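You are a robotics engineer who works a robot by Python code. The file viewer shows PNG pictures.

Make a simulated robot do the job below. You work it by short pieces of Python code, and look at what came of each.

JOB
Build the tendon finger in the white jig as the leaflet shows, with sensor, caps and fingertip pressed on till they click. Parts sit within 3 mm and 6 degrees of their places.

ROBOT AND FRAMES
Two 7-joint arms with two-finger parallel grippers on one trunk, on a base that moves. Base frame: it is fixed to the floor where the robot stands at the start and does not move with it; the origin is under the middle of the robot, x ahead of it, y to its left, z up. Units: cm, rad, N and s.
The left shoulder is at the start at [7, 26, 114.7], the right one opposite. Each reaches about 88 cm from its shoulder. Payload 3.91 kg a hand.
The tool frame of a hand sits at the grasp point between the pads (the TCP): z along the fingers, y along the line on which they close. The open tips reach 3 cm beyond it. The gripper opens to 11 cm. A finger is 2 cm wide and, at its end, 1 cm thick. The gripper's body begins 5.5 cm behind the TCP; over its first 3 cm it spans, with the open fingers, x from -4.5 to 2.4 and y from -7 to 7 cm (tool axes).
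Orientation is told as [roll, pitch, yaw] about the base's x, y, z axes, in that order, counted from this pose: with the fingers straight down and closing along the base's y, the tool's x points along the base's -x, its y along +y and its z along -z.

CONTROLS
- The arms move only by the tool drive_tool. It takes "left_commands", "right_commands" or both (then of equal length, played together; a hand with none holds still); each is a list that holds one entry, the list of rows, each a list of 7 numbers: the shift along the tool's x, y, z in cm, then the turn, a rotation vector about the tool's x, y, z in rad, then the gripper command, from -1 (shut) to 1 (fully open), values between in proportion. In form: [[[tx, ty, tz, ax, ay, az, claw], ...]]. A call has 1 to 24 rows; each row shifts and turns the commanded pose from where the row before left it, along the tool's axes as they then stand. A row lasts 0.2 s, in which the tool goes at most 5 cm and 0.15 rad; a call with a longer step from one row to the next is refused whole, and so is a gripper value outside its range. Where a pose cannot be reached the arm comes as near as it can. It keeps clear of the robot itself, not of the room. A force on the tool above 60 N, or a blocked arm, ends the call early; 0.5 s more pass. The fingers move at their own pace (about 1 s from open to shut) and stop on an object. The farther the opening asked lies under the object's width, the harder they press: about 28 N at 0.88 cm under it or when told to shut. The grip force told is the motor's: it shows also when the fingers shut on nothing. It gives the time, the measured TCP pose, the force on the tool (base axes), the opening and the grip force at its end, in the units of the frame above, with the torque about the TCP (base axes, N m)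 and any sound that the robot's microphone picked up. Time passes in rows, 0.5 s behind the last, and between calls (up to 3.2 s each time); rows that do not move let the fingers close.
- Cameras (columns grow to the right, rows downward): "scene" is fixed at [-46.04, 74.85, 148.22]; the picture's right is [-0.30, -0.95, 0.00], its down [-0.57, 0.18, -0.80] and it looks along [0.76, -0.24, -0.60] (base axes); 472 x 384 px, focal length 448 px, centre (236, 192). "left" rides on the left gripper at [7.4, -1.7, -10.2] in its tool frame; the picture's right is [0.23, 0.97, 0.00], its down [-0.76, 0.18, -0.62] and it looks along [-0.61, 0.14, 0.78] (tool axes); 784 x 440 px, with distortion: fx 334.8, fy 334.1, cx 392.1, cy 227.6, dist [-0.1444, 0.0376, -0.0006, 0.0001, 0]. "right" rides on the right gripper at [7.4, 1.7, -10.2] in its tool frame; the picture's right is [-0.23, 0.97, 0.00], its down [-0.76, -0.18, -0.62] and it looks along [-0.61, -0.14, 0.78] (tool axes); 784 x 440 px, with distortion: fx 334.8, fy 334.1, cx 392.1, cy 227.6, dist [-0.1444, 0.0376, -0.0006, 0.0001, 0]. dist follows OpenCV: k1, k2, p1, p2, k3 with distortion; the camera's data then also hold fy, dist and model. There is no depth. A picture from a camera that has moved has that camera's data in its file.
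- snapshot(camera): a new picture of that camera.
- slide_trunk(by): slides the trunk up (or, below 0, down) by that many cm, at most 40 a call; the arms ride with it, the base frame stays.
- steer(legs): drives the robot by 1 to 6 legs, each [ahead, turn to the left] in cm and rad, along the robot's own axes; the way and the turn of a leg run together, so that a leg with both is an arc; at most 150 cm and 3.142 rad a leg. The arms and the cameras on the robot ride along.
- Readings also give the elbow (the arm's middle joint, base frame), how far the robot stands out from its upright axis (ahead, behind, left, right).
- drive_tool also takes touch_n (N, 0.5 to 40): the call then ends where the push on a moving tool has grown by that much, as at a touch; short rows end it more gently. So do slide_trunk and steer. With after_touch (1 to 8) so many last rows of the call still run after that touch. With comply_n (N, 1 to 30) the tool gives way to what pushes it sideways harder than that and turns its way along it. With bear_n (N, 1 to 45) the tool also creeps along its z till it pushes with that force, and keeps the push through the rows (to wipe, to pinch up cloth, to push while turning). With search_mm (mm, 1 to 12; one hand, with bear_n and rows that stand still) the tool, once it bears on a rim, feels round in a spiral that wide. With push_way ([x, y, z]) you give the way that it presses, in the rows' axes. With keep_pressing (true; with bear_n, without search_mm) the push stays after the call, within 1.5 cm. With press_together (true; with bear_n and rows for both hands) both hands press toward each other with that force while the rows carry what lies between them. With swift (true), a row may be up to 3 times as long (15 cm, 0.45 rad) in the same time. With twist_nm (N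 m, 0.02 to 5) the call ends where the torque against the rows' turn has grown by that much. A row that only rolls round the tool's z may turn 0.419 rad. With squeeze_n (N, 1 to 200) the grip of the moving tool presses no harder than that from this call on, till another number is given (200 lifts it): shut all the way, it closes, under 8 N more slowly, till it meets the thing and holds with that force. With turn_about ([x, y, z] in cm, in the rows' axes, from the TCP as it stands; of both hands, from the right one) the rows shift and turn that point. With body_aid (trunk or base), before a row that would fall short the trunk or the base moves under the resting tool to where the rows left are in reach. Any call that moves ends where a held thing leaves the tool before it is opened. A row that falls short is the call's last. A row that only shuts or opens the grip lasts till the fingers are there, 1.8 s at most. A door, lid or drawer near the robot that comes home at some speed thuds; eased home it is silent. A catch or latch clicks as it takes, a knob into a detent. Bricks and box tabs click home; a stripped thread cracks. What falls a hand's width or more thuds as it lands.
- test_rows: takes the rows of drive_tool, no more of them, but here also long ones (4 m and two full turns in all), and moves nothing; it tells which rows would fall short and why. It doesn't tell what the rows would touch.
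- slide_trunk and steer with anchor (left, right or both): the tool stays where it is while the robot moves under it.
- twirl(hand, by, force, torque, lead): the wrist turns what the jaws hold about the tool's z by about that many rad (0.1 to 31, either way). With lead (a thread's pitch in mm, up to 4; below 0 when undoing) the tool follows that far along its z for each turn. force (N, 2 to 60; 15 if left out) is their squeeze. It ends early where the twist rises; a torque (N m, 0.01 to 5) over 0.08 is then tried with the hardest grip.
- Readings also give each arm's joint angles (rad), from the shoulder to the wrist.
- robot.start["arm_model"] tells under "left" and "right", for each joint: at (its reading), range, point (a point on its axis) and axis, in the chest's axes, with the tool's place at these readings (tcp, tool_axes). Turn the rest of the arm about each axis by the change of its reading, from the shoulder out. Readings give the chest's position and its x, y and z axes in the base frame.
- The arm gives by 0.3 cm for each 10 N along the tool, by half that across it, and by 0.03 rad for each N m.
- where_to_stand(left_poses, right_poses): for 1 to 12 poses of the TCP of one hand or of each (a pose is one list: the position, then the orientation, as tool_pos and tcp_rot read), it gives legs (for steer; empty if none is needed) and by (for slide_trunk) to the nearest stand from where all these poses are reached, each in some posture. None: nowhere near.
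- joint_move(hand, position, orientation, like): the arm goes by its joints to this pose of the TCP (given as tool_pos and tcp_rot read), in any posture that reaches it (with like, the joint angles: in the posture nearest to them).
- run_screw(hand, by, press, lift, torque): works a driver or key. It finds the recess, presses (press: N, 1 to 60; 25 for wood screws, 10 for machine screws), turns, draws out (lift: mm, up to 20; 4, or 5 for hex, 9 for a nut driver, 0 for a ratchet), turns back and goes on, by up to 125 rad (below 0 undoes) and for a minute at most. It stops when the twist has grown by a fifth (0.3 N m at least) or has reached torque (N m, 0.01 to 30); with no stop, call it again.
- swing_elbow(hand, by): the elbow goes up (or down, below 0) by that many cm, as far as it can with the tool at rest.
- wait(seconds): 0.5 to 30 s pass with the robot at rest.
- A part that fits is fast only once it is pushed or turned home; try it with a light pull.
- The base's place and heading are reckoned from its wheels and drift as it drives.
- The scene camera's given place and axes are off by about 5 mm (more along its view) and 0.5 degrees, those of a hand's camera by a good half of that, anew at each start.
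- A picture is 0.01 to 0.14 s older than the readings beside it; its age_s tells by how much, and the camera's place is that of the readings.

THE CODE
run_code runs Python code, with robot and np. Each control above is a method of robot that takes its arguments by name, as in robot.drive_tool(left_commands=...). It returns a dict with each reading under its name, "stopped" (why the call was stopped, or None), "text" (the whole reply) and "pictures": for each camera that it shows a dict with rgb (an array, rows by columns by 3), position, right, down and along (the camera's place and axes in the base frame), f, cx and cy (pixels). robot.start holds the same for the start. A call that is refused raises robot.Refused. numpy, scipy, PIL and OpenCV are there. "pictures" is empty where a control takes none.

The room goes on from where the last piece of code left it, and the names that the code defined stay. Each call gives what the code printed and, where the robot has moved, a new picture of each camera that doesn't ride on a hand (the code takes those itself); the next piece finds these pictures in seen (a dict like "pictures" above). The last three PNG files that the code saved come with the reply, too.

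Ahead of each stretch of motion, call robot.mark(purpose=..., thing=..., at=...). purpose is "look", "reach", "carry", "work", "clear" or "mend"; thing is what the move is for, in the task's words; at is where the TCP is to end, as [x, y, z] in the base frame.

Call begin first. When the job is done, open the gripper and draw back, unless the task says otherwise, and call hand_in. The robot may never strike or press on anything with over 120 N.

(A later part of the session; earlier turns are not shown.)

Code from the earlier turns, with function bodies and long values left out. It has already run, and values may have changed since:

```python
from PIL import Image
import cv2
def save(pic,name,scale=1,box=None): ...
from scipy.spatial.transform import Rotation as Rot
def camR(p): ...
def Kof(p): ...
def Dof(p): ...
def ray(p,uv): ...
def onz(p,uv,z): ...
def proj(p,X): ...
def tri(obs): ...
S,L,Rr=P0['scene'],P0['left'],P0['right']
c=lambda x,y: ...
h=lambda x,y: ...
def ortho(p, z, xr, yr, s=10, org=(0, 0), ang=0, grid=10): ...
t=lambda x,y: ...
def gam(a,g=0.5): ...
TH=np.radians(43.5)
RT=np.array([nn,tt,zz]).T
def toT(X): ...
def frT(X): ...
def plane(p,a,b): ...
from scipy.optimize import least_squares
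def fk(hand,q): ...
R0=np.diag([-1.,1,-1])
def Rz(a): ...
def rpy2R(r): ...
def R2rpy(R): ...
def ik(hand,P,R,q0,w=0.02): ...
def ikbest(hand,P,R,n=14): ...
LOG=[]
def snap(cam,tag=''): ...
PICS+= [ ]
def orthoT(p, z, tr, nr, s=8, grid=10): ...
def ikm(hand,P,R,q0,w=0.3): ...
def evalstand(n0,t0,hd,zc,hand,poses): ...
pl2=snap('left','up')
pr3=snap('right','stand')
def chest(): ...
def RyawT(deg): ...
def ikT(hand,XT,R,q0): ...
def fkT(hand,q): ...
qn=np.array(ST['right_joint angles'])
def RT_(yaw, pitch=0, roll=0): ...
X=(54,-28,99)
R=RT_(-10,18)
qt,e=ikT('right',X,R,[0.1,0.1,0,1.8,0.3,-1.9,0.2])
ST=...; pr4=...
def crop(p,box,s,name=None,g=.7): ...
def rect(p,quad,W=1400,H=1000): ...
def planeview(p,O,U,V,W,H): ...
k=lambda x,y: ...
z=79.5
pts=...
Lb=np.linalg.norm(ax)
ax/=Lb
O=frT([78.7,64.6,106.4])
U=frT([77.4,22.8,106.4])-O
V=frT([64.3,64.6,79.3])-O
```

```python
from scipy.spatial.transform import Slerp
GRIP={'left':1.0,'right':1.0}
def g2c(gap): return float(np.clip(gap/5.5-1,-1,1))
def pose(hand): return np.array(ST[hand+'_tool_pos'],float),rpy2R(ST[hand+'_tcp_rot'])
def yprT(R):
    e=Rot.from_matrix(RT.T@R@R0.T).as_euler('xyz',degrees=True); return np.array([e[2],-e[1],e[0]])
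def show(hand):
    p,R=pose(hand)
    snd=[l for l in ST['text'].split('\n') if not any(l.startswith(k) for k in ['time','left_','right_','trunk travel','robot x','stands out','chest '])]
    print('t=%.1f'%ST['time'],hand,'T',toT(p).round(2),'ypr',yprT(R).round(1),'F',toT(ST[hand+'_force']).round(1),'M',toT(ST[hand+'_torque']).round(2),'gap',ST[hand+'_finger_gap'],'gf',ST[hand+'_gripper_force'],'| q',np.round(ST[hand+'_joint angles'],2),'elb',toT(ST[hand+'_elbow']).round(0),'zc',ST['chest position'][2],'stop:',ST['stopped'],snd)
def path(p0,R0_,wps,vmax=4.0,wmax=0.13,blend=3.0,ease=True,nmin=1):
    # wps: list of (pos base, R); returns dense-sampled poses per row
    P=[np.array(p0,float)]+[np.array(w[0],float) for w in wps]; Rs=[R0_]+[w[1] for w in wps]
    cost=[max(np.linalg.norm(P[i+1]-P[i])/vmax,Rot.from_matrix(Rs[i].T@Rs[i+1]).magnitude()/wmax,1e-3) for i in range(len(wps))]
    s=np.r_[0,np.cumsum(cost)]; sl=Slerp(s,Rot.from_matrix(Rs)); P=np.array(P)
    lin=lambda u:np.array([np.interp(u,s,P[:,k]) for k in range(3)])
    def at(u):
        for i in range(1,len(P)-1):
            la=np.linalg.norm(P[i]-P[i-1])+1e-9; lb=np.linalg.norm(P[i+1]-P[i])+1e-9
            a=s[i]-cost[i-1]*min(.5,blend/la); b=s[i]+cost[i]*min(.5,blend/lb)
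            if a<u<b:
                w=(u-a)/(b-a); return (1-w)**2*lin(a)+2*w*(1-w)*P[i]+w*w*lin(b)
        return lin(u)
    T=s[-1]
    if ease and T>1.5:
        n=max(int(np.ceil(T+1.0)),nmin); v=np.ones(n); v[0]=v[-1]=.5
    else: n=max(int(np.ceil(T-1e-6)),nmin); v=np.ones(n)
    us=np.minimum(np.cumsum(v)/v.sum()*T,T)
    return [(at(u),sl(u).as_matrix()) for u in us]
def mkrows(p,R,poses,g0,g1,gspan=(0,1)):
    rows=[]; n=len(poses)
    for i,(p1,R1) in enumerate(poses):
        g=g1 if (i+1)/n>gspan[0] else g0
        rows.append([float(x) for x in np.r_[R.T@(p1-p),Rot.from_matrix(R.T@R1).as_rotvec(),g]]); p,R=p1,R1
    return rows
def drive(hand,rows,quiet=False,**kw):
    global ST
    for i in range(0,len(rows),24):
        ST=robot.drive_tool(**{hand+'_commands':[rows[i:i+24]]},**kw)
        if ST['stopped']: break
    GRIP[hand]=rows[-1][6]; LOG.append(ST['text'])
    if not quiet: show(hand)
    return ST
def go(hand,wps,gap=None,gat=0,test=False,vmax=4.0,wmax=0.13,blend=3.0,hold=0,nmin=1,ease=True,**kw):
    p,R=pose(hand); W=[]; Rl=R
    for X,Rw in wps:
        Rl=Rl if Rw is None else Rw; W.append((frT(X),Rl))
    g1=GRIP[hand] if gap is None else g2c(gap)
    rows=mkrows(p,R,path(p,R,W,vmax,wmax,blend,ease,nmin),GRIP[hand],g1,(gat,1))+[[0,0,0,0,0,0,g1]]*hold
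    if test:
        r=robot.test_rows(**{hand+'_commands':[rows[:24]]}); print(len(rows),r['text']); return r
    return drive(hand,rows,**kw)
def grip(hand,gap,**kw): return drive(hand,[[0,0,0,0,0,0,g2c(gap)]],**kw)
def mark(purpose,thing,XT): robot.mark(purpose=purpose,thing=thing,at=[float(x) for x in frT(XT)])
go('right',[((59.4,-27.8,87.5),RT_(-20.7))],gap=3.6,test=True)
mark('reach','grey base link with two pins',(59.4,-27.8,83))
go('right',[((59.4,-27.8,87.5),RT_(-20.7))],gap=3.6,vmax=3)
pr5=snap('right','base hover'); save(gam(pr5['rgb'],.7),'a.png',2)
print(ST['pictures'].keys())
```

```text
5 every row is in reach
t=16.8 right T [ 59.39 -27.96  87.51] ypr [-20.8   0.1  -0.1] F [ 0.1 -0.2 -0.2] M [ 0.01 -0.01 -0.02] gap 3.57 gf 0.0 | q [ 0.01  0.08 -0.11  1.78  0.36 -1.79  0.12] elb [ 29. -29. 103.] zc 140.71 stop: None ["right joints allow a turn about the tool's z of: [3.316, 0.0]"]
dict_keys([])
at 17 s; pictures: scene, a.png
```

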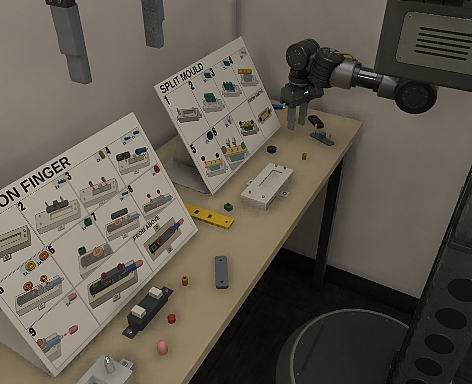

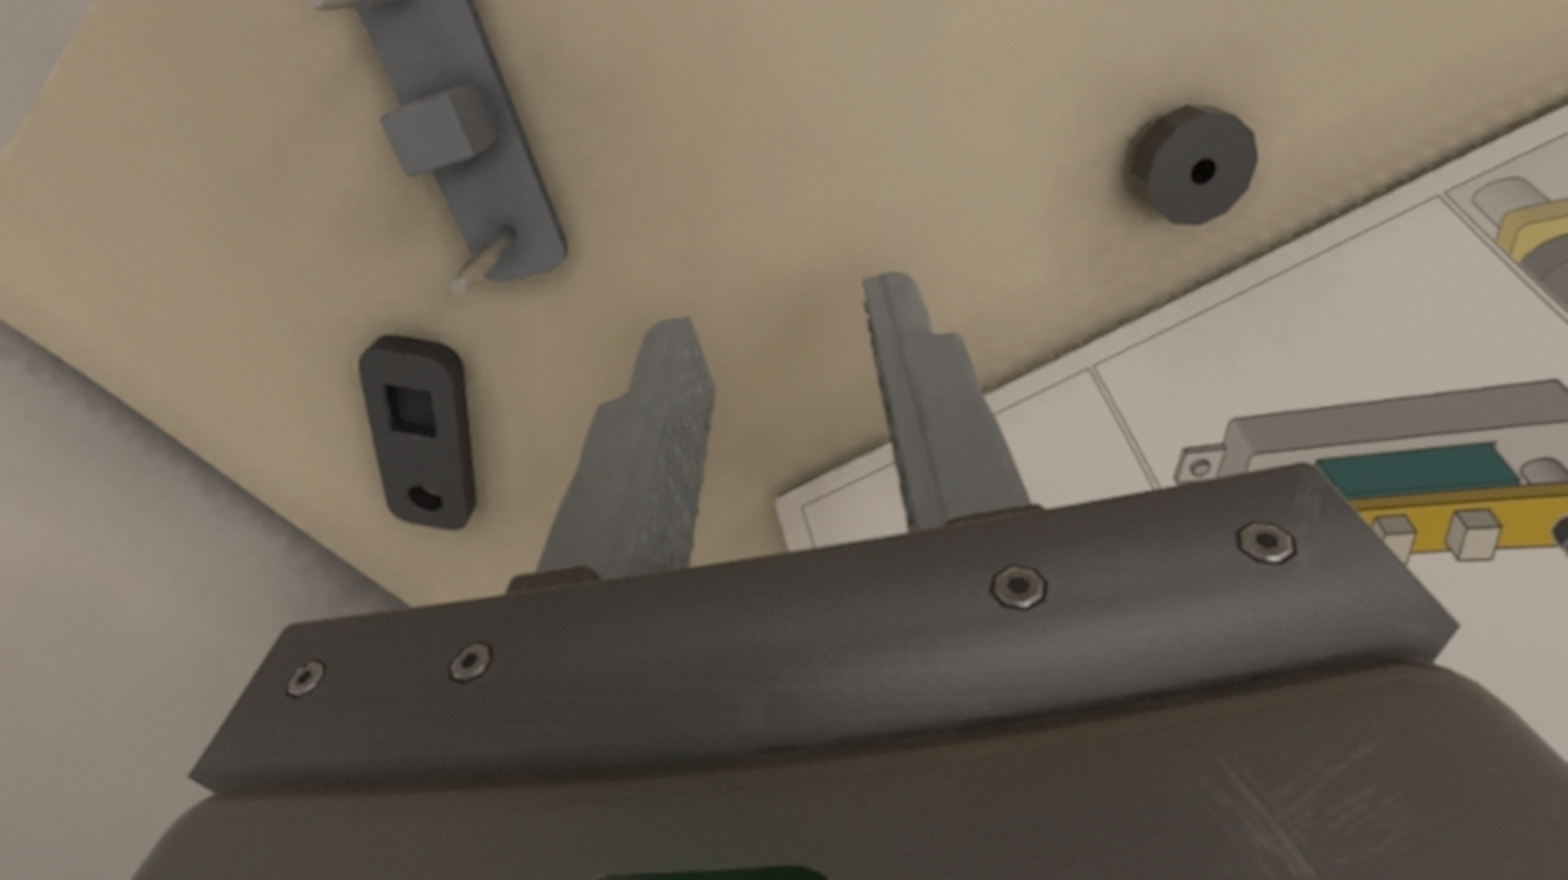

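```python
print(ST['text'])
s1=seen['scene']; 
save(np.hstack([crop(S,(230,90,370,220),5),crop(s1,(230,90,370,220),5)]),'a.png')
d=np.abs(cv2.GaussianBlur(S['rgb'].astype(float),(0,0),1)-cv2.GaussianBlur(s1['rgb'].astype(float),(0,0),1)).max(2)
save(np.clip(d*5,0,255).astype(np.uint8),'b.png',2)
pr5b=snap('right','base hover')
crop(pr5b,(140,0,300,160),8,'c.png')
```

```text
time: 16.8
left_tool_pos: [3.56, 72.04, 133.98]
left_tcp_rot: [0.002, -0.001, 0.76]
left_force: [0.5, -0.5, -0.6]
left_torque: [0.02, 0.0, 0.01]
left_finger_gap: 11.02
left_gripper_force: 0.1
left_joint angles: [-0.002, 2.199, 0.127, 2.15, -1.283, 0.579, 2.279]
left_elbow: [-17.95, 60.35, 163.3]
right_tool_pos: [62.32, 20.6, 87.51]
right_tcp_rot: [-0.002, -0.002, 0.397]
right_force: [0.2, -0.1, -0.2]
right_torque: [0.01, 0.0, -0.02]
right_finger_gap: 3.57
right_gripper_force: 0.0
right_joint angles: [0.009, 0.079, -0.106, 1.778, 0.36, -1.792, 0.117]
right_elbow: [40.52, -0.89, 102.94]
right joints allow a turn about the tool's z of: [3.316, 0.0]
trunk travel left (down, up): [-91.7, 2.3]
robot x, y, heading: [12.92, 12.64, 0.76]
stands out: [45.8, 28.4, 64.8, 34.1]
chest position: [13.32, 12.66, 140.71]
chest axes: [[0.7257, 0.688, 0.0001], [-0.688, 0.7257, -0.0002], [-0.0002, 0.0001, 1.0]]
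at 17 s; pictures: a.png, b.png, c.png
```

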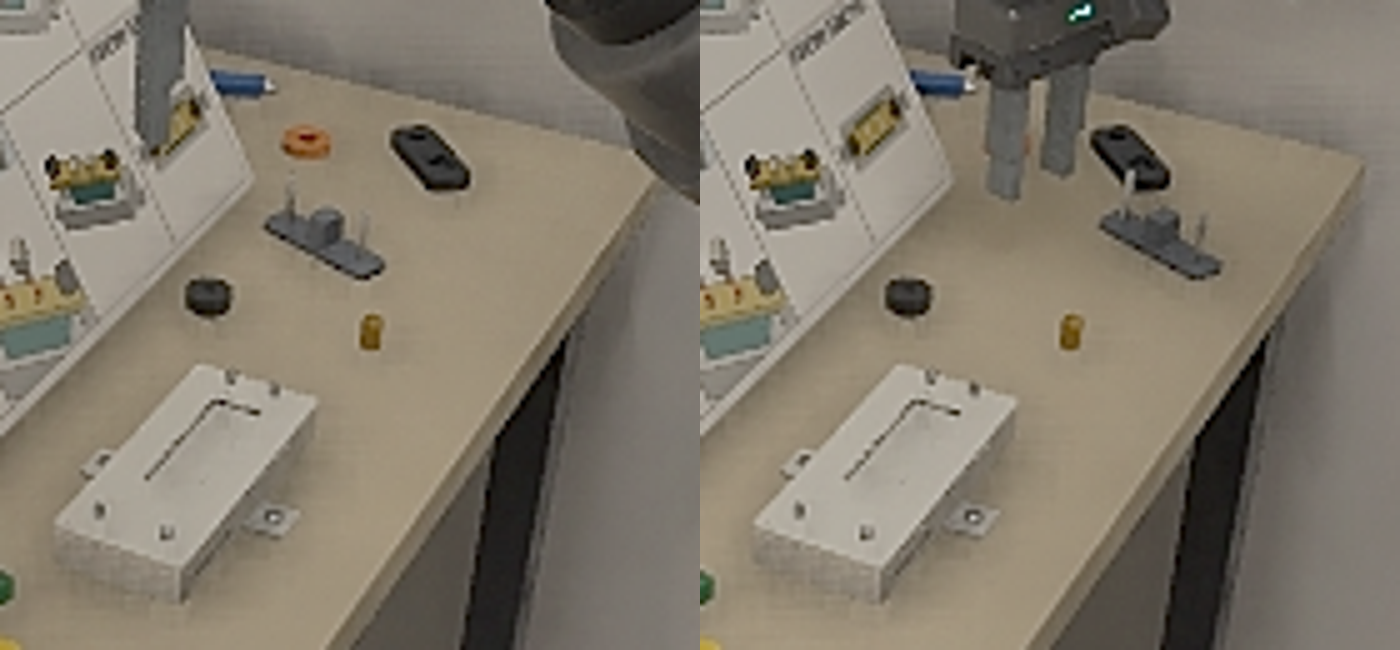

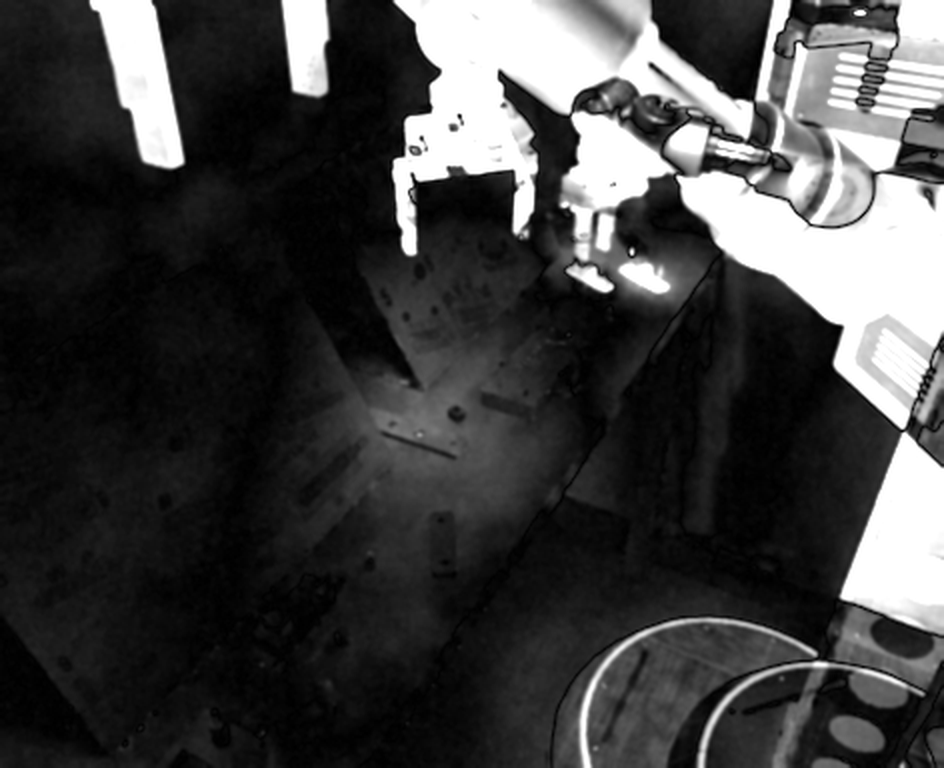

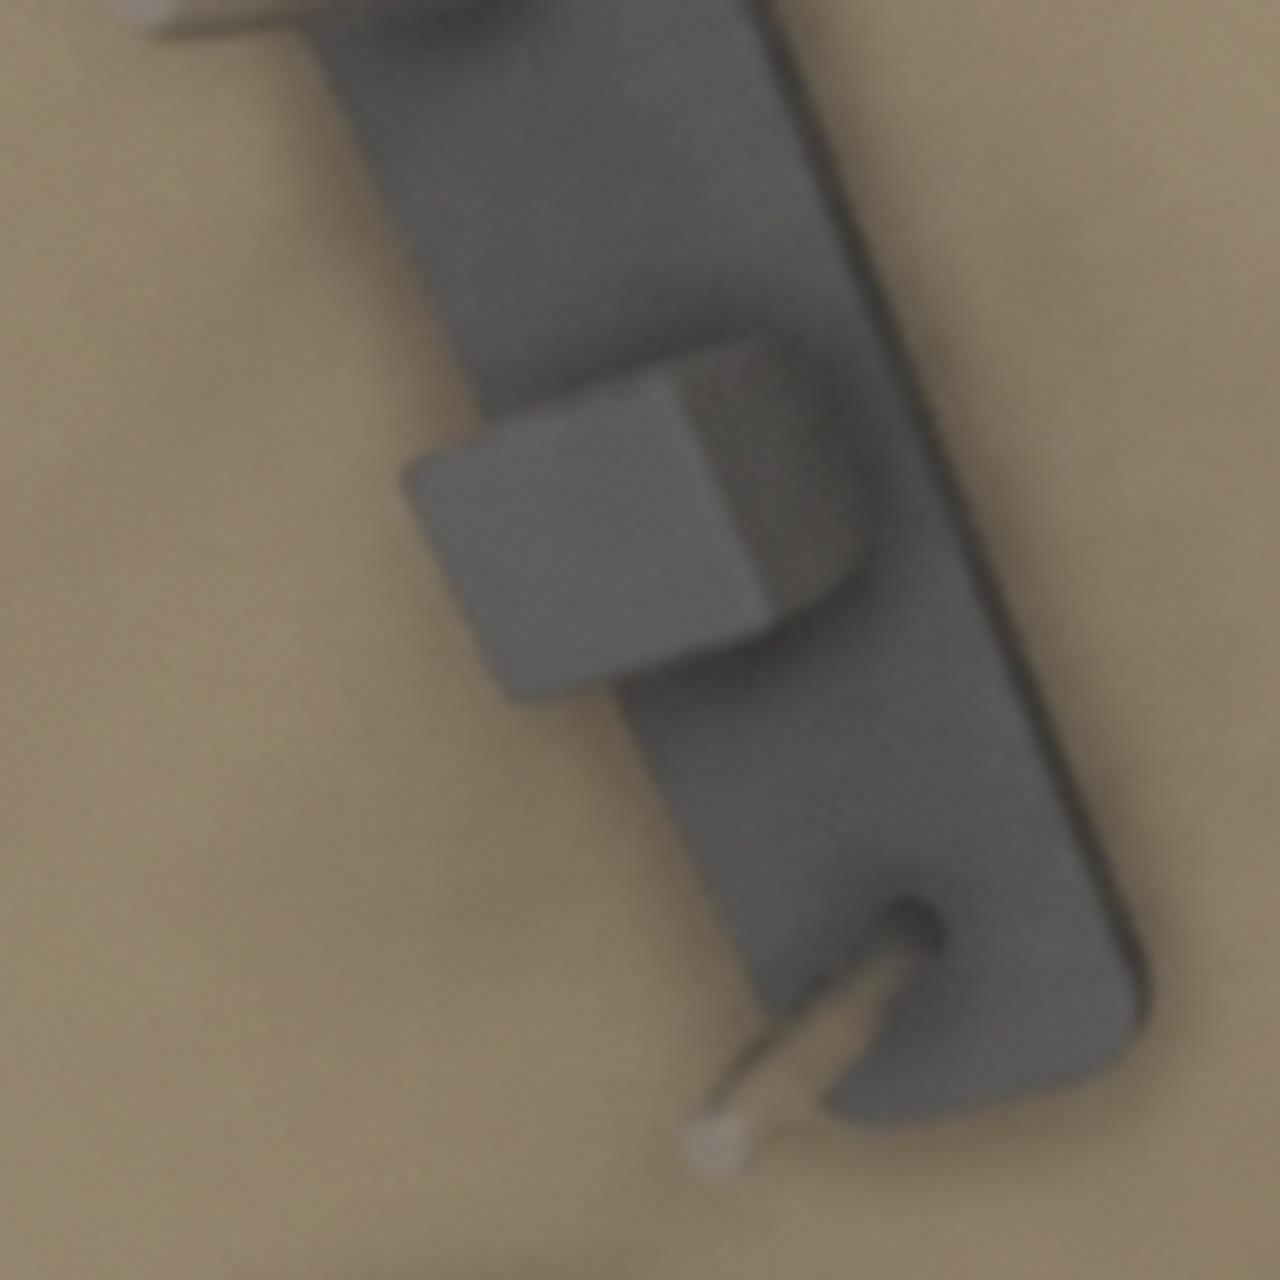

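```python
k=lambda x,y:(140+x/8-.5,y/8-.5)
q=np.array([toT(onz(pr5b,k(*uv),81.25)) for uv in [(402,472),(665,370),(778,622),(515,705)]]); print(q,q.mean(0))
a,b=[toT(onz(pr5b,k(*uv),79.5)) for uv in [(745,5),(1130,960)]]; print(np.degrees(np.arctan2(*(b-a)[1::-1])))
a,b=[toT(onz(pr5b,k(*uv),82.9)) for uv in [(143,0),(715,1145)]]; print(a,b,np.linalg.norm(b-a),np.degrees(np.arctan2(*(b-a)[1::-1])))
print('cam in tool',(pr5b['position']-pr5b['tp'])@pr5b['tR'],(pr4['position']-pr4['tp'])@pr4['tR']); print(pr5b['tR'].T@camR(pr5b)); print(pr4['tR'].T@camR(pr4))
def overlay(p,box,s,pts=(),lines=(),name=None,g=.7):
    im=crop(p,box,s,g=g).copy()
    f=lambda X:((proj(p,X)+.5-np.array(box[:2]))*s)
    for X in pts:
        u=f(X)[0]; cv2.drawMarker(im,(int(u[0]),int(u[1])),(255,0,0),cv2.MARKER_CROSS,12,1)
    for Xs in lines:
        cv2.polylines(im,[(f(Xs)*16).astype(np.int32)],False,(0,255,0),1,cv2.LINE_AA,4)
    if name: Image.fromarray(im).save(name)
    return im
def tips(p): return [p['tp']+p['tR']@np.array([x,y*p['gap']/2,3]) for x in (1,-1) for y in (1,-1)]
overlay(pr5b,(290,120,490,230),7,tips(pr5b),name='a.png')
overlay(pr4,(220,100,600,230),4,tips(pr4),name='b.png')
print('nut',toT(tri([(pr4,(1064/2-.5,120/2-.5)),(pr5b,(1203/2-.5,171.5/2-.5))])[0]),tri([(pr4,(1064/2-.5,120/2-.5)),(pr5b,(1203/2-.5,171.5/2-.5))])[1])
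```

```text
[[ 50.043 -33.323  81.25 ]
 [ 50.676 -31.561  81.25 ]
 [ 52.096 -32.112  81.25 ]
 [ 51.396 -33.877  81.25 ]] [ 51.052 -32.718  81.25 ]
-21.72882346381124
[ 48.071 -31.589  82.9  ] [ 54.085 -34.009  82.9  ] 6.482146581171151 -21.91449460623048
cam in tool [  7.36    1.773 -10.288] [  7.367   1.645 -10.291]
[[-0.23  -0.76  -0.608]
 [ 0.973 -0.18  -0.143]
 [-0.001 -0.624  0.781]]
[[-0.227 -0.761 -0.607]
 [ 0.974 -0.177 -0.141]
 [-0.    -0.624  0.782]]
nut [ 62.572 -17.189  80.734] [0.108, 0.108]
at 17 s; pictures: a.png, b.png
```

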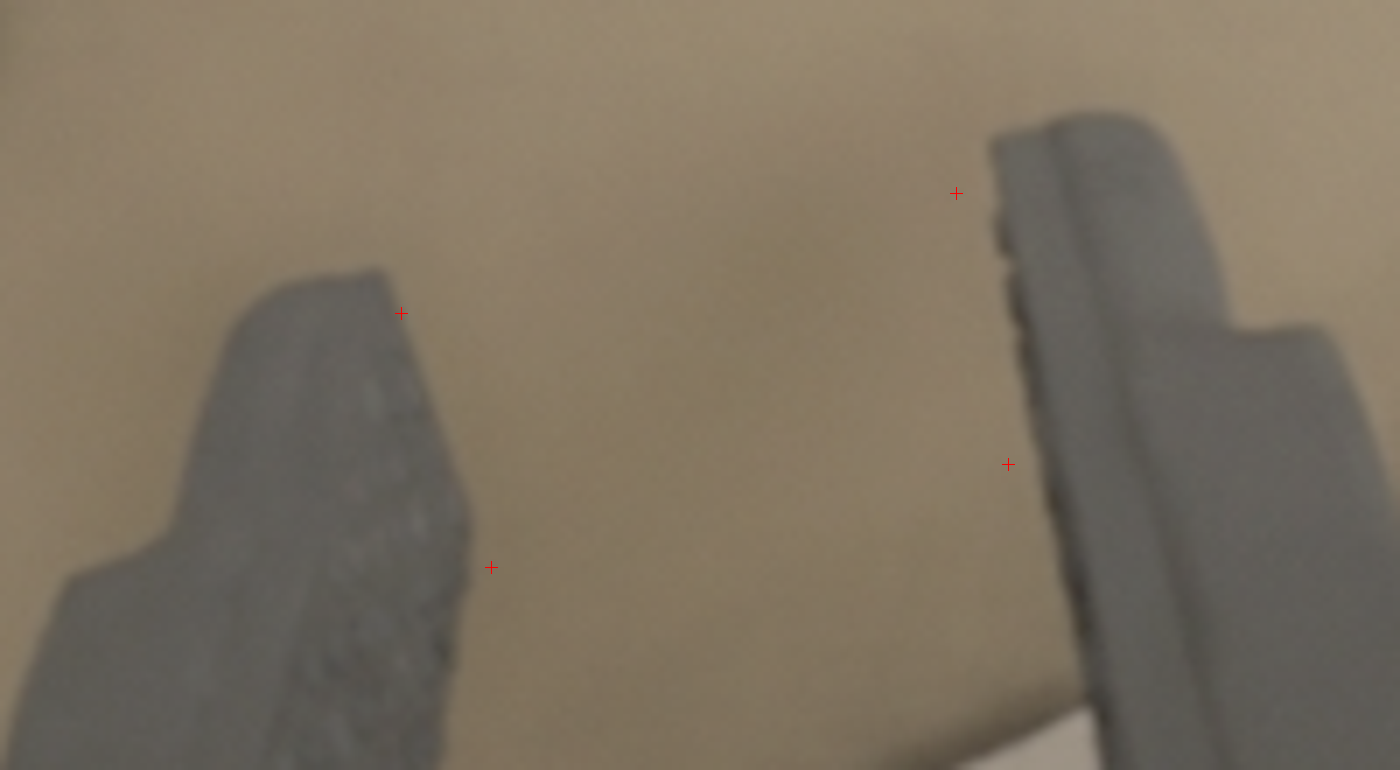

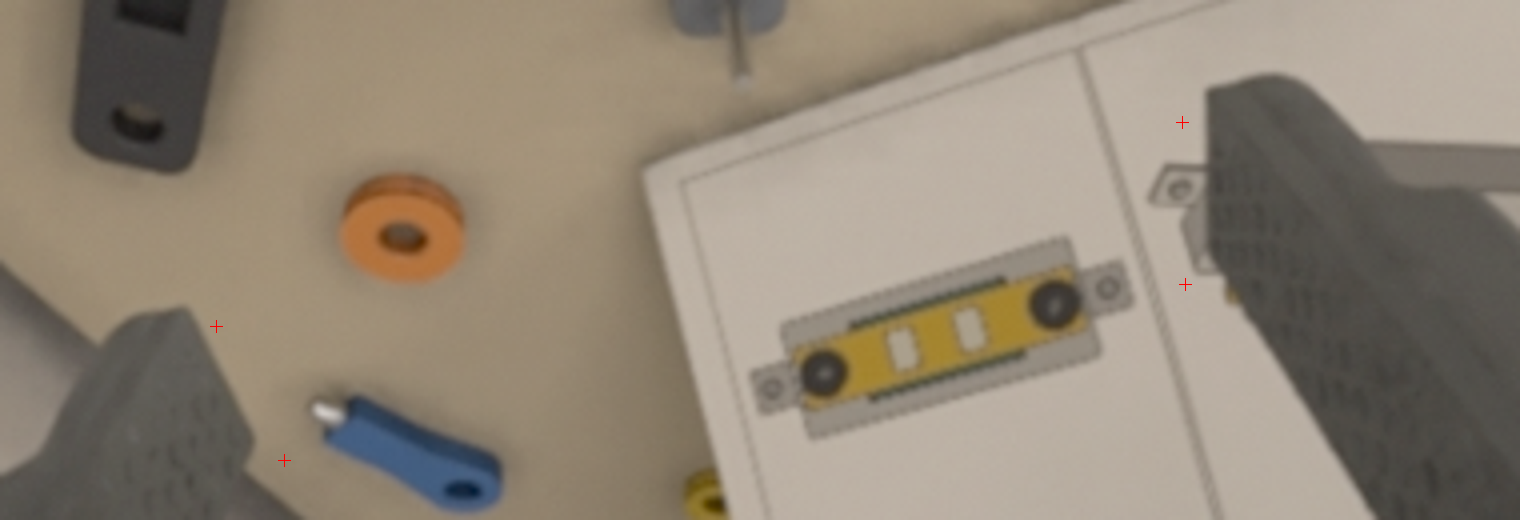

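```python
print(robot.snapshot(camera='right').keys())
mark('reach','grey base link with two pins',(51.2,-32.8,83))
go('right',[((51.2,-32.8,87.2),RT_(-21.5))],vmax=3)
pr6=snap('right','base hover2'); save(gam(pr6['rgb'],.7),'a.png',2)
print('cam in tool',(pr6['position']-pr6['tp'])@pr6['tR'])
```

```text
dict_keys(['stopped', 'text', 'taken', 'pictures'])
t=18.5 right T [ 51.27 -32.84  87.29] ypr [-21.3  -0.1   0.3] F [ 0.6 -0.3 -0.1] M [-0.01  0.01  0.02] gap 3.57 gf 0.0 | q [-0.2   0.06  0.08  1.96  0.38 -1.78 -0.06] elb [ 21. -28. 103.] zc 140.71 stop: None ["right joints allow a turn about the tool's z of: [3.316, 0.0]"]
cam in tool [  7.335   1.83  -10.175]
at 18 s; pictures: scene, a.png
```

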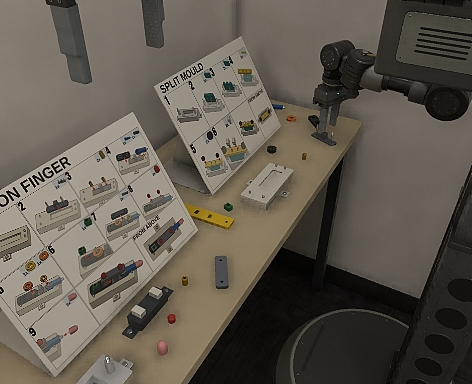

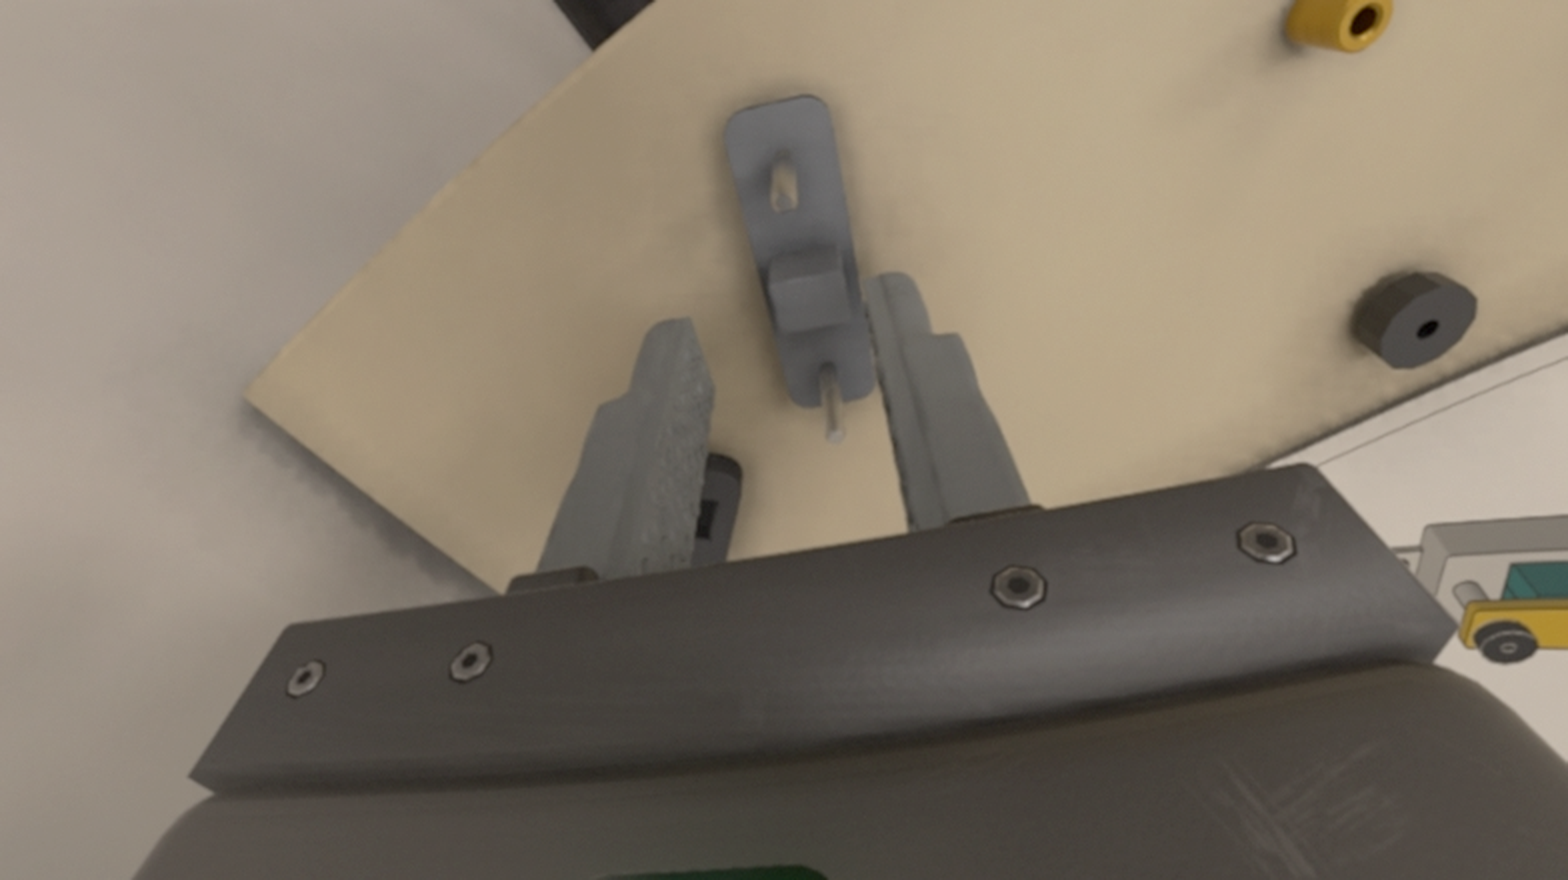

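```python
crop(pr6,(345,35,465,230),7,'a.png')
print(robot.snapshot(camera='right')['text'])
for i in range(3):
    p=robot.snapshot(camera='right')['pictures']['right']; print(p['position'],p['along'])
```

```text
taken
[52.36 10.34 97.49] [ 0.611  0.102 -0.785]
[52.36 10.34 97.49] [ 0.611  0.102 -0.785]
[52.36 10.34 97.49] [ 0.611  0.102 -0.785]
at 18 s; pictures: a.png
```

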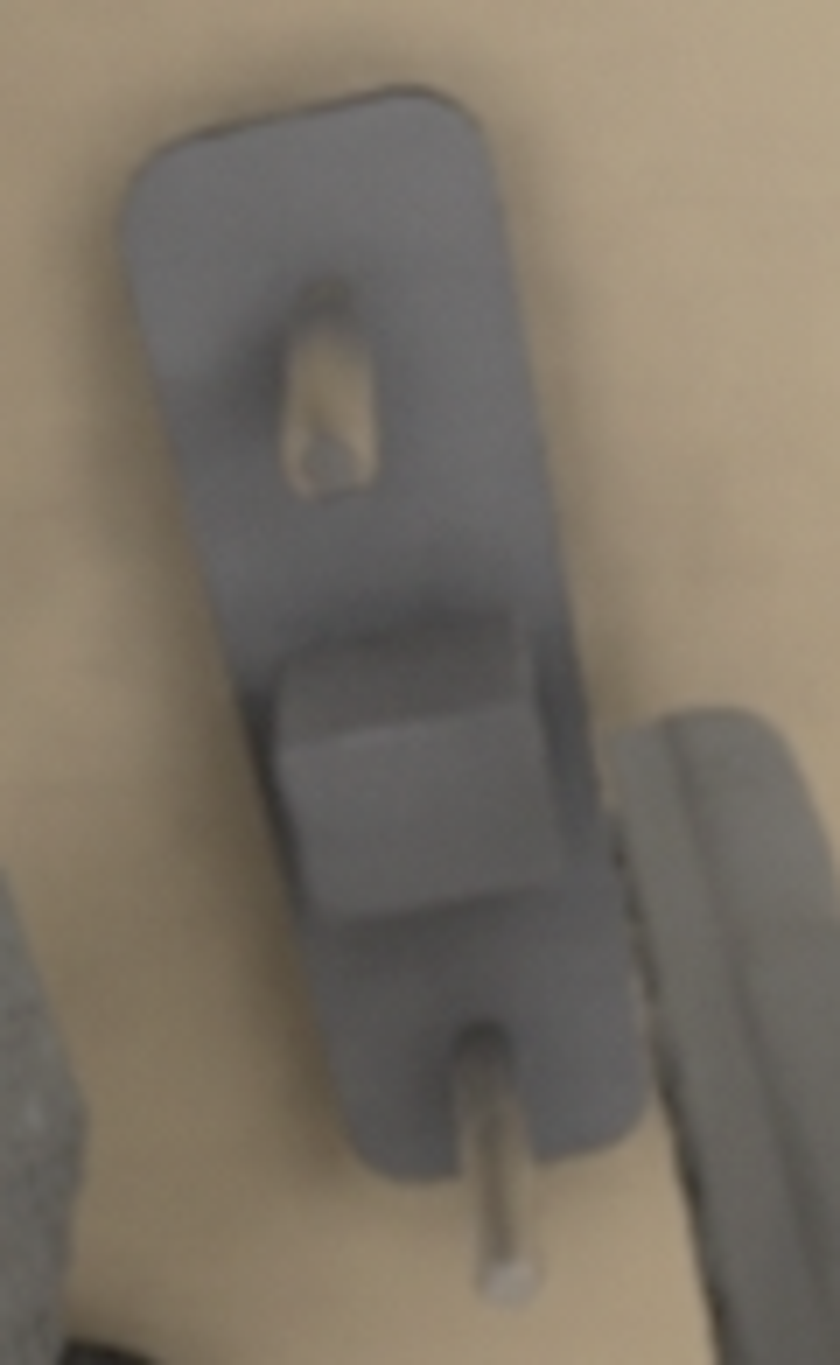

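```python
def orthn(R):
    U,S_,Vt=np.linalg.svd(R); return U@Vt
NOM={}
for cam in ['left','right']:
    ps=[p for p in PICS if p['cam']==cam]
    NOM[cam]=[np.mean([(p['position']-p['tp'])@p['tR'] for p in ps],0),orthn(np.mean([p['tR'].T@camR(p) for p in ps],0))]
print(NOM)
My=np.diag([1,-1,1.]); Mx=np.diag([-1,1,1.])
tn=(NOM['right'][0]*6+My@NOM['left'][0]*3)/9; Rn=orthn(NOM['right'][1]*6+3*My@NOM['left'][1]@Mx)
NOM={'right':[tn,Rn],'left':[My@tn,My@Rn@Mx]}; print(NOM['right'])
HE={'left':np.zeros(6),'right':np.zeros(6)}
def prep(p):
    if 'tp0' in p or p['cam']=='scene': return
    t0,Rc0=NOM[p['cam']]; R2=camR(p)@Rc0.T; Rm=orthn(R2+p['tR']); p2=p['position']-R2@t0
    p['tp0']=(p2+p['tp'])/2; p['tR0']=Rm; p['d']=np.zeros(6)
def toolpose(p,d=None):
    d=p['d'] if d is None else d
    return p['tp0']+d[:3],Rot.from_rotvec(d[3:]).as_matrix()@p['tR0']
def campose(p,he=None,d=None):
    he=HE[p['cam']] if he is None else he; t0,Rc0=NOM[p['cam']]; tp,tR=toolpose(p,d)
    return tp+tR@(t0+he[:3]),tR@Rc0@Rot.from_rotvec(he[3:]).as_matrix()
def apply(p):
    if p['cam']=='scene': return
    prep(p); o,R=campose(p); p['position']=o; p['right'],p['down'],p['along']=R.T; p['tp'],p['tR']=toolpose(p)
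def pj(Xc,p):
    x=Xc[...,0]/Xc[...,2];y=Xc[...,1]/Xc[...,2];r2=x*x+y*y; k1,k2,p1,p2,k3=Dof(p); f=1+k1*r2+k2*r2*r2
    return np.stack([p['f']*(x*f+2*p1*x*y+p2*(r2+2*x*x))+p['cx'],p.get('fy',p['f'])*(y*f+p1*(r2+2*y*y)+2*p2*x*y)+p['cy']],-1)
_snap0=snap
def snap(cam,tag='',n=4):
    p=_snap0(cam,tag)
    ims=[p['rgb'].astype(float)]+[robot.snapshot(camera=cam)['pictures'][cam]['rgb'].astype(float) for i in range(n-1)]
    p['rgb']=np.round(np.mean(ims,0)).astype(np.uint8); apply(p); return p
OBS={}; FOBS={'left':[],'right':[]}; PT={}; FG=np.array([1.0,3.0,0.2])
def K_(x0,y0,s): return lambda x,y:np.array([x0+x/s-.5,y0+y/s-.5])
def ob(name,p,uv,sig=.5): OBS.setdefault(name,{})[p['i']]=(np.array(uv,float),sig)
def BA(verbose=True,extra=None):
    global FG
    names=[n for n in OBS if len(OBS[n])>1]; views=sorted({i for n in names for i in OBS[n]})
    for i in views: apply(PICS[i])
    X0=[PT[n] if n in PT else tri([(PICS[i],uv) for i,(uv,s) in OBS[n].items()])[0] for n in names]
    x0=np.r_[HE['left'],HE['right'],FG,np.concatenate([PICS[i]['d'] for i in views]),np.concatenate(X0)]
    byv={i:[(j,)+OBS[n][i] for j,n in enumerate(names) if i in OBS[n]] for i in views}
    byv={i:(np.array([a[0] for a in v]),np.array([a[1] for a in v]),np.array([a[2] for a in v])) for i,v in byv.items()}
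    def f(x,det=False):
        he={'left':x[:6],'right':x[6:12]}; fg=x[12:15]; D=x[15:15+6*len(views)].reshape(-1,6); X=x[15+6*len(views):].reshape(-1,3); r=[];info={}
        for k,i in enumerate(views):
            p=PICS[i]; o,R=campose(p,he[p['cam']],D[k]); j,uv,s=byv[i]; e=pj((X[j]-o)@R,p)-uv; r.append((e/s[:,None]).ravel()); info[i]=(j,e)
            r.append(D[k]/p.get('sig',np.array([.045,.045,.045,.0018,.0018,.0018])))
        for cam in he:
            r.append(he[cam]/np.array([.3,.3,.3,.006,.006,.006])); t0,Rc0=NOM[cam]; R=Rc0@Rot.from_rotvec(he[cam][3:]).as_matrix()
            for sx,sy,gap,uv in FOBS[cam]:
                e=pj((np.array([sx*fg[0],sy*(gap+fg[2])/2,fg[1]])-t0-he[cam][:3])@R,pr4)-uv; r.append(e/.8); info[(cam,sx,sy,gap)]=e
        r.append((fg-[1,3,.2])/np.array([.06,.08,.15]))
        if extra: r.append(np.array(extra(dict(zip(names,X)))))
        return info if det else np.concatenate(r)
    s=least_squares(f,x0,x_scale='jac',loss='soft_l1',f_scale=2.0); x=s.x
    cov=np.linalg.pinv(s.jac.T@s.jac); sd=np.sqrt(np.diag(cov))
    HE['left']=x[:6];HE['right']=x[6:12];FG=x[12:15]
    for k,i in enumerate(views): PICS[i]['d']=x[15+6*k:21+6*k]
    for p in PICS: apply(p)
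    X=x[15+6*len(views):].reshape(-1,3); SD=sd[15+6*len(views):].reshape(-1,3)
    for n,v in zip(names,X): PT[n]=v
    print('HE R',HE['right'][:3],np.degrees(HE['right'][3:]),'sd',sd[6:9],np.degrees(sd[9:12])); print('HE L',HE['left'][:3],np.degrees(HE['left'][3:]),'sd',sd[:3],'FG',FG,'cost',s.cost,len(s.fun)-len(x))
    if verbose:
        info=f(x,True)
        for i in views: 
            j,e=info[i]; print(i,PICS[i]['tag'],len(j),'rms %.2f'%np.sqrt((e**2).mean()),'d',PICS[i]['d'][:3].round(2),np.degrees(PICS[i]['d'][3:]).round(2),[(names[a],b.round(1)) for a,b in zip(j,e) if np.abs(b).max()>1.3])
        print({k:v.round(1) for k,v in info.items() if isinstance(k,tuple) and np.abs(v).max()>1})
        for n,v,s_ in zip(names,X,SD):
            if not n.startswith('_'): print(n,toT(v).round(2),s_.round(2))
k=K_(290,120,7); FOBS['right']=[(1,-1,3.57,k(386,268)),(-1,-1,3.57,k(472,510)),(1,1,3.57,k(988,138))]
k=K_(220,100,4); FOBS['right']+=[(1,-1,11.0,k(187,305)),(-1,-1,11.0,k(256,440)),(1,1,11.0,k(1206,89)),(-1,1,11.0,k(1208,255))]
k5=K_(140,0,8); k6=K_(345,35,7); H2=K_(0,0,2); k4=K_(225,60,7)
for n,a,b in [('b1',(402,472),(275,752)),('b2',(665,370),(532,700)),('b3',(778,622),(562,880)),('b4',(515,705),(323,927)),('pinfar',(715,1145),(510,1283))]:
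    ob(n,pr5b,k5(*a)); ob(n,pr6,k6(*b),.7)
ob('nut',pr4,H2(1064,120));ob('nut',pr5b,H2(1203,171.5));ob('nut',pr6,H2(1427.5,328));ob('nut',pr3,H2(573,166),.7)
ob('tcorner',pr4,H2(108,43),1);ob('tcorner',pr6,H2(243,397),1);ob('tcorner',pr3,H2(233,86),1)
ob('l2R',pr4,k4(1088,578),.7);ob('l2R',pr5b,H2(775,498),.7);ob('l2R',pr3,H2(465,234),.7)
ob('l2f1',pr4,k4(1158,598));ob('l2f1',pr5b,H2(802,506))
ob('l2f2',pr4,H2(980,224));ob('l2f2',pr5b,H2(1092,367))
ob('l2f3',pr4,H2(1198,156));ob('l2f3',pr5b,H2(1443,194))
for n,a,b in [('s1',(183,195),(385,384)),('s2',(311,226),(432,392)),('s3',(291,343),(436,437)),('s4',(165,312),(391,430))]:
    ob(n,pr4,k4(*a)); ob(n,pr5b,H2(*b),.7)
ob('orange',pr4,k4(670,695));ob('orange',pr3,H2(413.5,243))
ob('bluehole',pr4,k4(774,1138));ob('bluehole',pr3,H2(429,331),.7)
BA()
```

```text
{'left': [array([  7.403,  -1.793, -10.174]), array([[ 0.228, -0.763, -0.606],
       [ 0.974,  0.178,  0.142],
       [-0.   , -0.622,  0.783]])], 'right': [array([  7.305,   1.782, -10.28 ]), array([[-0.227, -0.762, -0.607],
       [ 0.974, -0.177, -0.142],
       [ 0.001, -0.623,  0.782]])]}
[array([  7.338,   1.786, -10.245]), array([[-0.227, -0.762, -0.606],
       [ 0.974, -0.177, -0.142],
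       [ 0.001, -0.623,  0.782]])]
HE R [-0.499 -0.144  0.315] [-0.178 -0.105 -0.183] sd [0.062 0.042 0.102] [0.169 0.142 0.133]
HE L [0. 0. 0.] [0. 0. 0.] sd [0.3 0.3 0.3] FG [0.955 2.995 0.169] cost 12.36652871749085 39
5 stand 5 rms 0.61 d [0. 0. 0.] [ 0.   -0.02 -0.05] [('tcorner', array([ 0. , -1.5]))]
6 base hi 12 rms 0.21 d [ 0.02 -0.   -0.01] [-0.06 -0.01  0.05] []
8 base hover 14 rms 0.17 d [-0.02 -0.    0.03] [0.03 0.01 0.07] []
9 base hover2 7 rms 0.27 d [-0.    0.   -0.02] [ 0.    0.   -0.07] []
{('right', -1, -1, 3.57): array([0.2, 1.7])}
b1 [ 50.74 -32.9   82.35] [0.07 0.05 0.16]
b2 [ 51.33 -31.23  82.48] [0.07 0.05 0.15]
b3 [ 52.62 -31.77  82.4 ] [0.08 0.05 0.15]
b4 [ 51.99 -33.36  82.43] [0.08 0.05 0.16]
pinfar [ 54.44 -33.45  83.93] [0.09 0.05 0.15]
nut [ 62.35 -17.89  81.59] [0.08 0.11 0.16]
tcorner [ 44.44 -50.15  79.95] [0.43 0.47 0.58]
l2R [ 66.1  -32.93  80.66] [0.25 0.08 0.29]
l2f1 [ 66.47 -32.06  81.2 ] [0.31 0.1  0.36]
l2f2 [ 66.91 -22.02  80.75] [0.63 0.79 1.21]
l2f3 [ 66.86 -11.83  80.89] [0.1  0.3  0.29]
s1 [ 55.38 -40.15  80.92] [0.15 0.09 0.2 ]
s2 [ 56.44 -39.03  80.97] [0.15 0.08 0.21]
s3 [ 57.6  -40.22  81.14] [0.17 0.08 0.21]
s4 [ 56.56 -41.42  81.  ] [0.17 0.09 0.21]
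orange [ 65.3  -39.42  80.87] [0.27 0.09 0.29]
bluehole [ 75.9  -43.8   80.92] [0.39 0.13 0.31]
at 18 s; pictures: none, as the robot has not moved
```

```python
EST={}
_snap1=snap
def snap(cam,tag='',n=4):
    p=_snap1(cam,tag,n)
    if cam!='scene': EST[cam]=p
    return p
def pose(hand):
    if hand not in EST:
        p=robot.snapshot(camera=hand)['pictures'][hand]; p['cam']=hand
        p['tp']=np.array(ST[hand+'_tool_pos']); p['tR']=rpy2R(ST[hand+'_tcp_rot']); apply(p); EST[hand]=p
    return EST[hand]['tp'].copy(),EST[hand]['tR'].copy()
def show(hand):
    p,R=pose(hand)
    snd=[l for l in ST['text'].split('\n') if not any(l.startswith(k) for k in ['time','left_','right_','trunk travel','robot x','stands out','chest ','right joints allow','left joints allow'])]
    print('t=%.1f'%ST['time'],hand,'T',toT(p).round(2),'ypr',yprT(R).round(1),'F',toT(ST[hand+'_force']).round(1),'M',toT(ST[hand+'_torque']).round(2),'gap',ST[hand+'_finger_gap'],'gf',ST[hand+'_gripper_force'],'| q',np.round(ST[hand+'_joint angles'],2),'elb',toT(ST[hand+'_elbow']).round(0),'zc',ST['chest position'][2],'stop:',ST['stopped'],snd)
def drive(hand,rows,quiet=False,**kw):
    global ST
    for i in range(0,len(rows),24):
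        ST=robot.drive_tool(**{hand+'_commands':[rows[i:i+24]]},**kw); EST.pop(hand,None)
        if ST['stopped']: break
    GRIP[hand]=rows[-1][6]; LOG.append(ST['text'])
    if not quiet: show(hand)
    return ST
def go(hand,wps,gap=None,gat=0,test=False,vmax=4.0,wmax=0.13,blend=3.0,hold=0,nmin=1,ease=True,then=None,**kw):
    p,R=pose(hand); W=[]; Rl=R
    for X,Rw in wps:
        Rl=Rl if Rw is None else Rw; W.append((frT(X),Rl))
    g1=GRIP[hand] if gap is None else g2c(gap)
    rows=mkrows(p,R,path(p,R,W,vmax,wmax,blend,ease,nmin),GRIP[hand],g1,(gat,1))+[[0,0,0,0,0,0,g1]]*hold
    if then is not None: rows+=[[0,0,0,0,0,0,g2c(then)]]
    if test:
        r=robot.test_rows(**{hand+'_commands':[rows[:24]]}); print(len(rows),r['text']); return r
    return drive(hand,rows,**kw)
EST['right']=pr6
go('right',[((51.67,-32.32,85.8),RT_(-21.5)),((51.67,-32.32,84.1),None)],vmax=1.2,blend=1)
pr7=snap('right','base pre'); crop(pr7,(280,60,520,300),5,'a.png')
```

```text
t=19.6 right T [ 51.71 -32.28  83.9 ] ypr [-21.8   0.1  -0.1] F [-0.4 -0.1  1.3] M [-0.04  0.02 -0.04] gap 3.57 gf 0.1 | q [-0.19  0.03  0.08  1.85  0.38 -1.67 -0.06] elb [ 21. -27. 103.] zc 140.71 stop: None []
at 20 s; pictures: scene, a.png
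```

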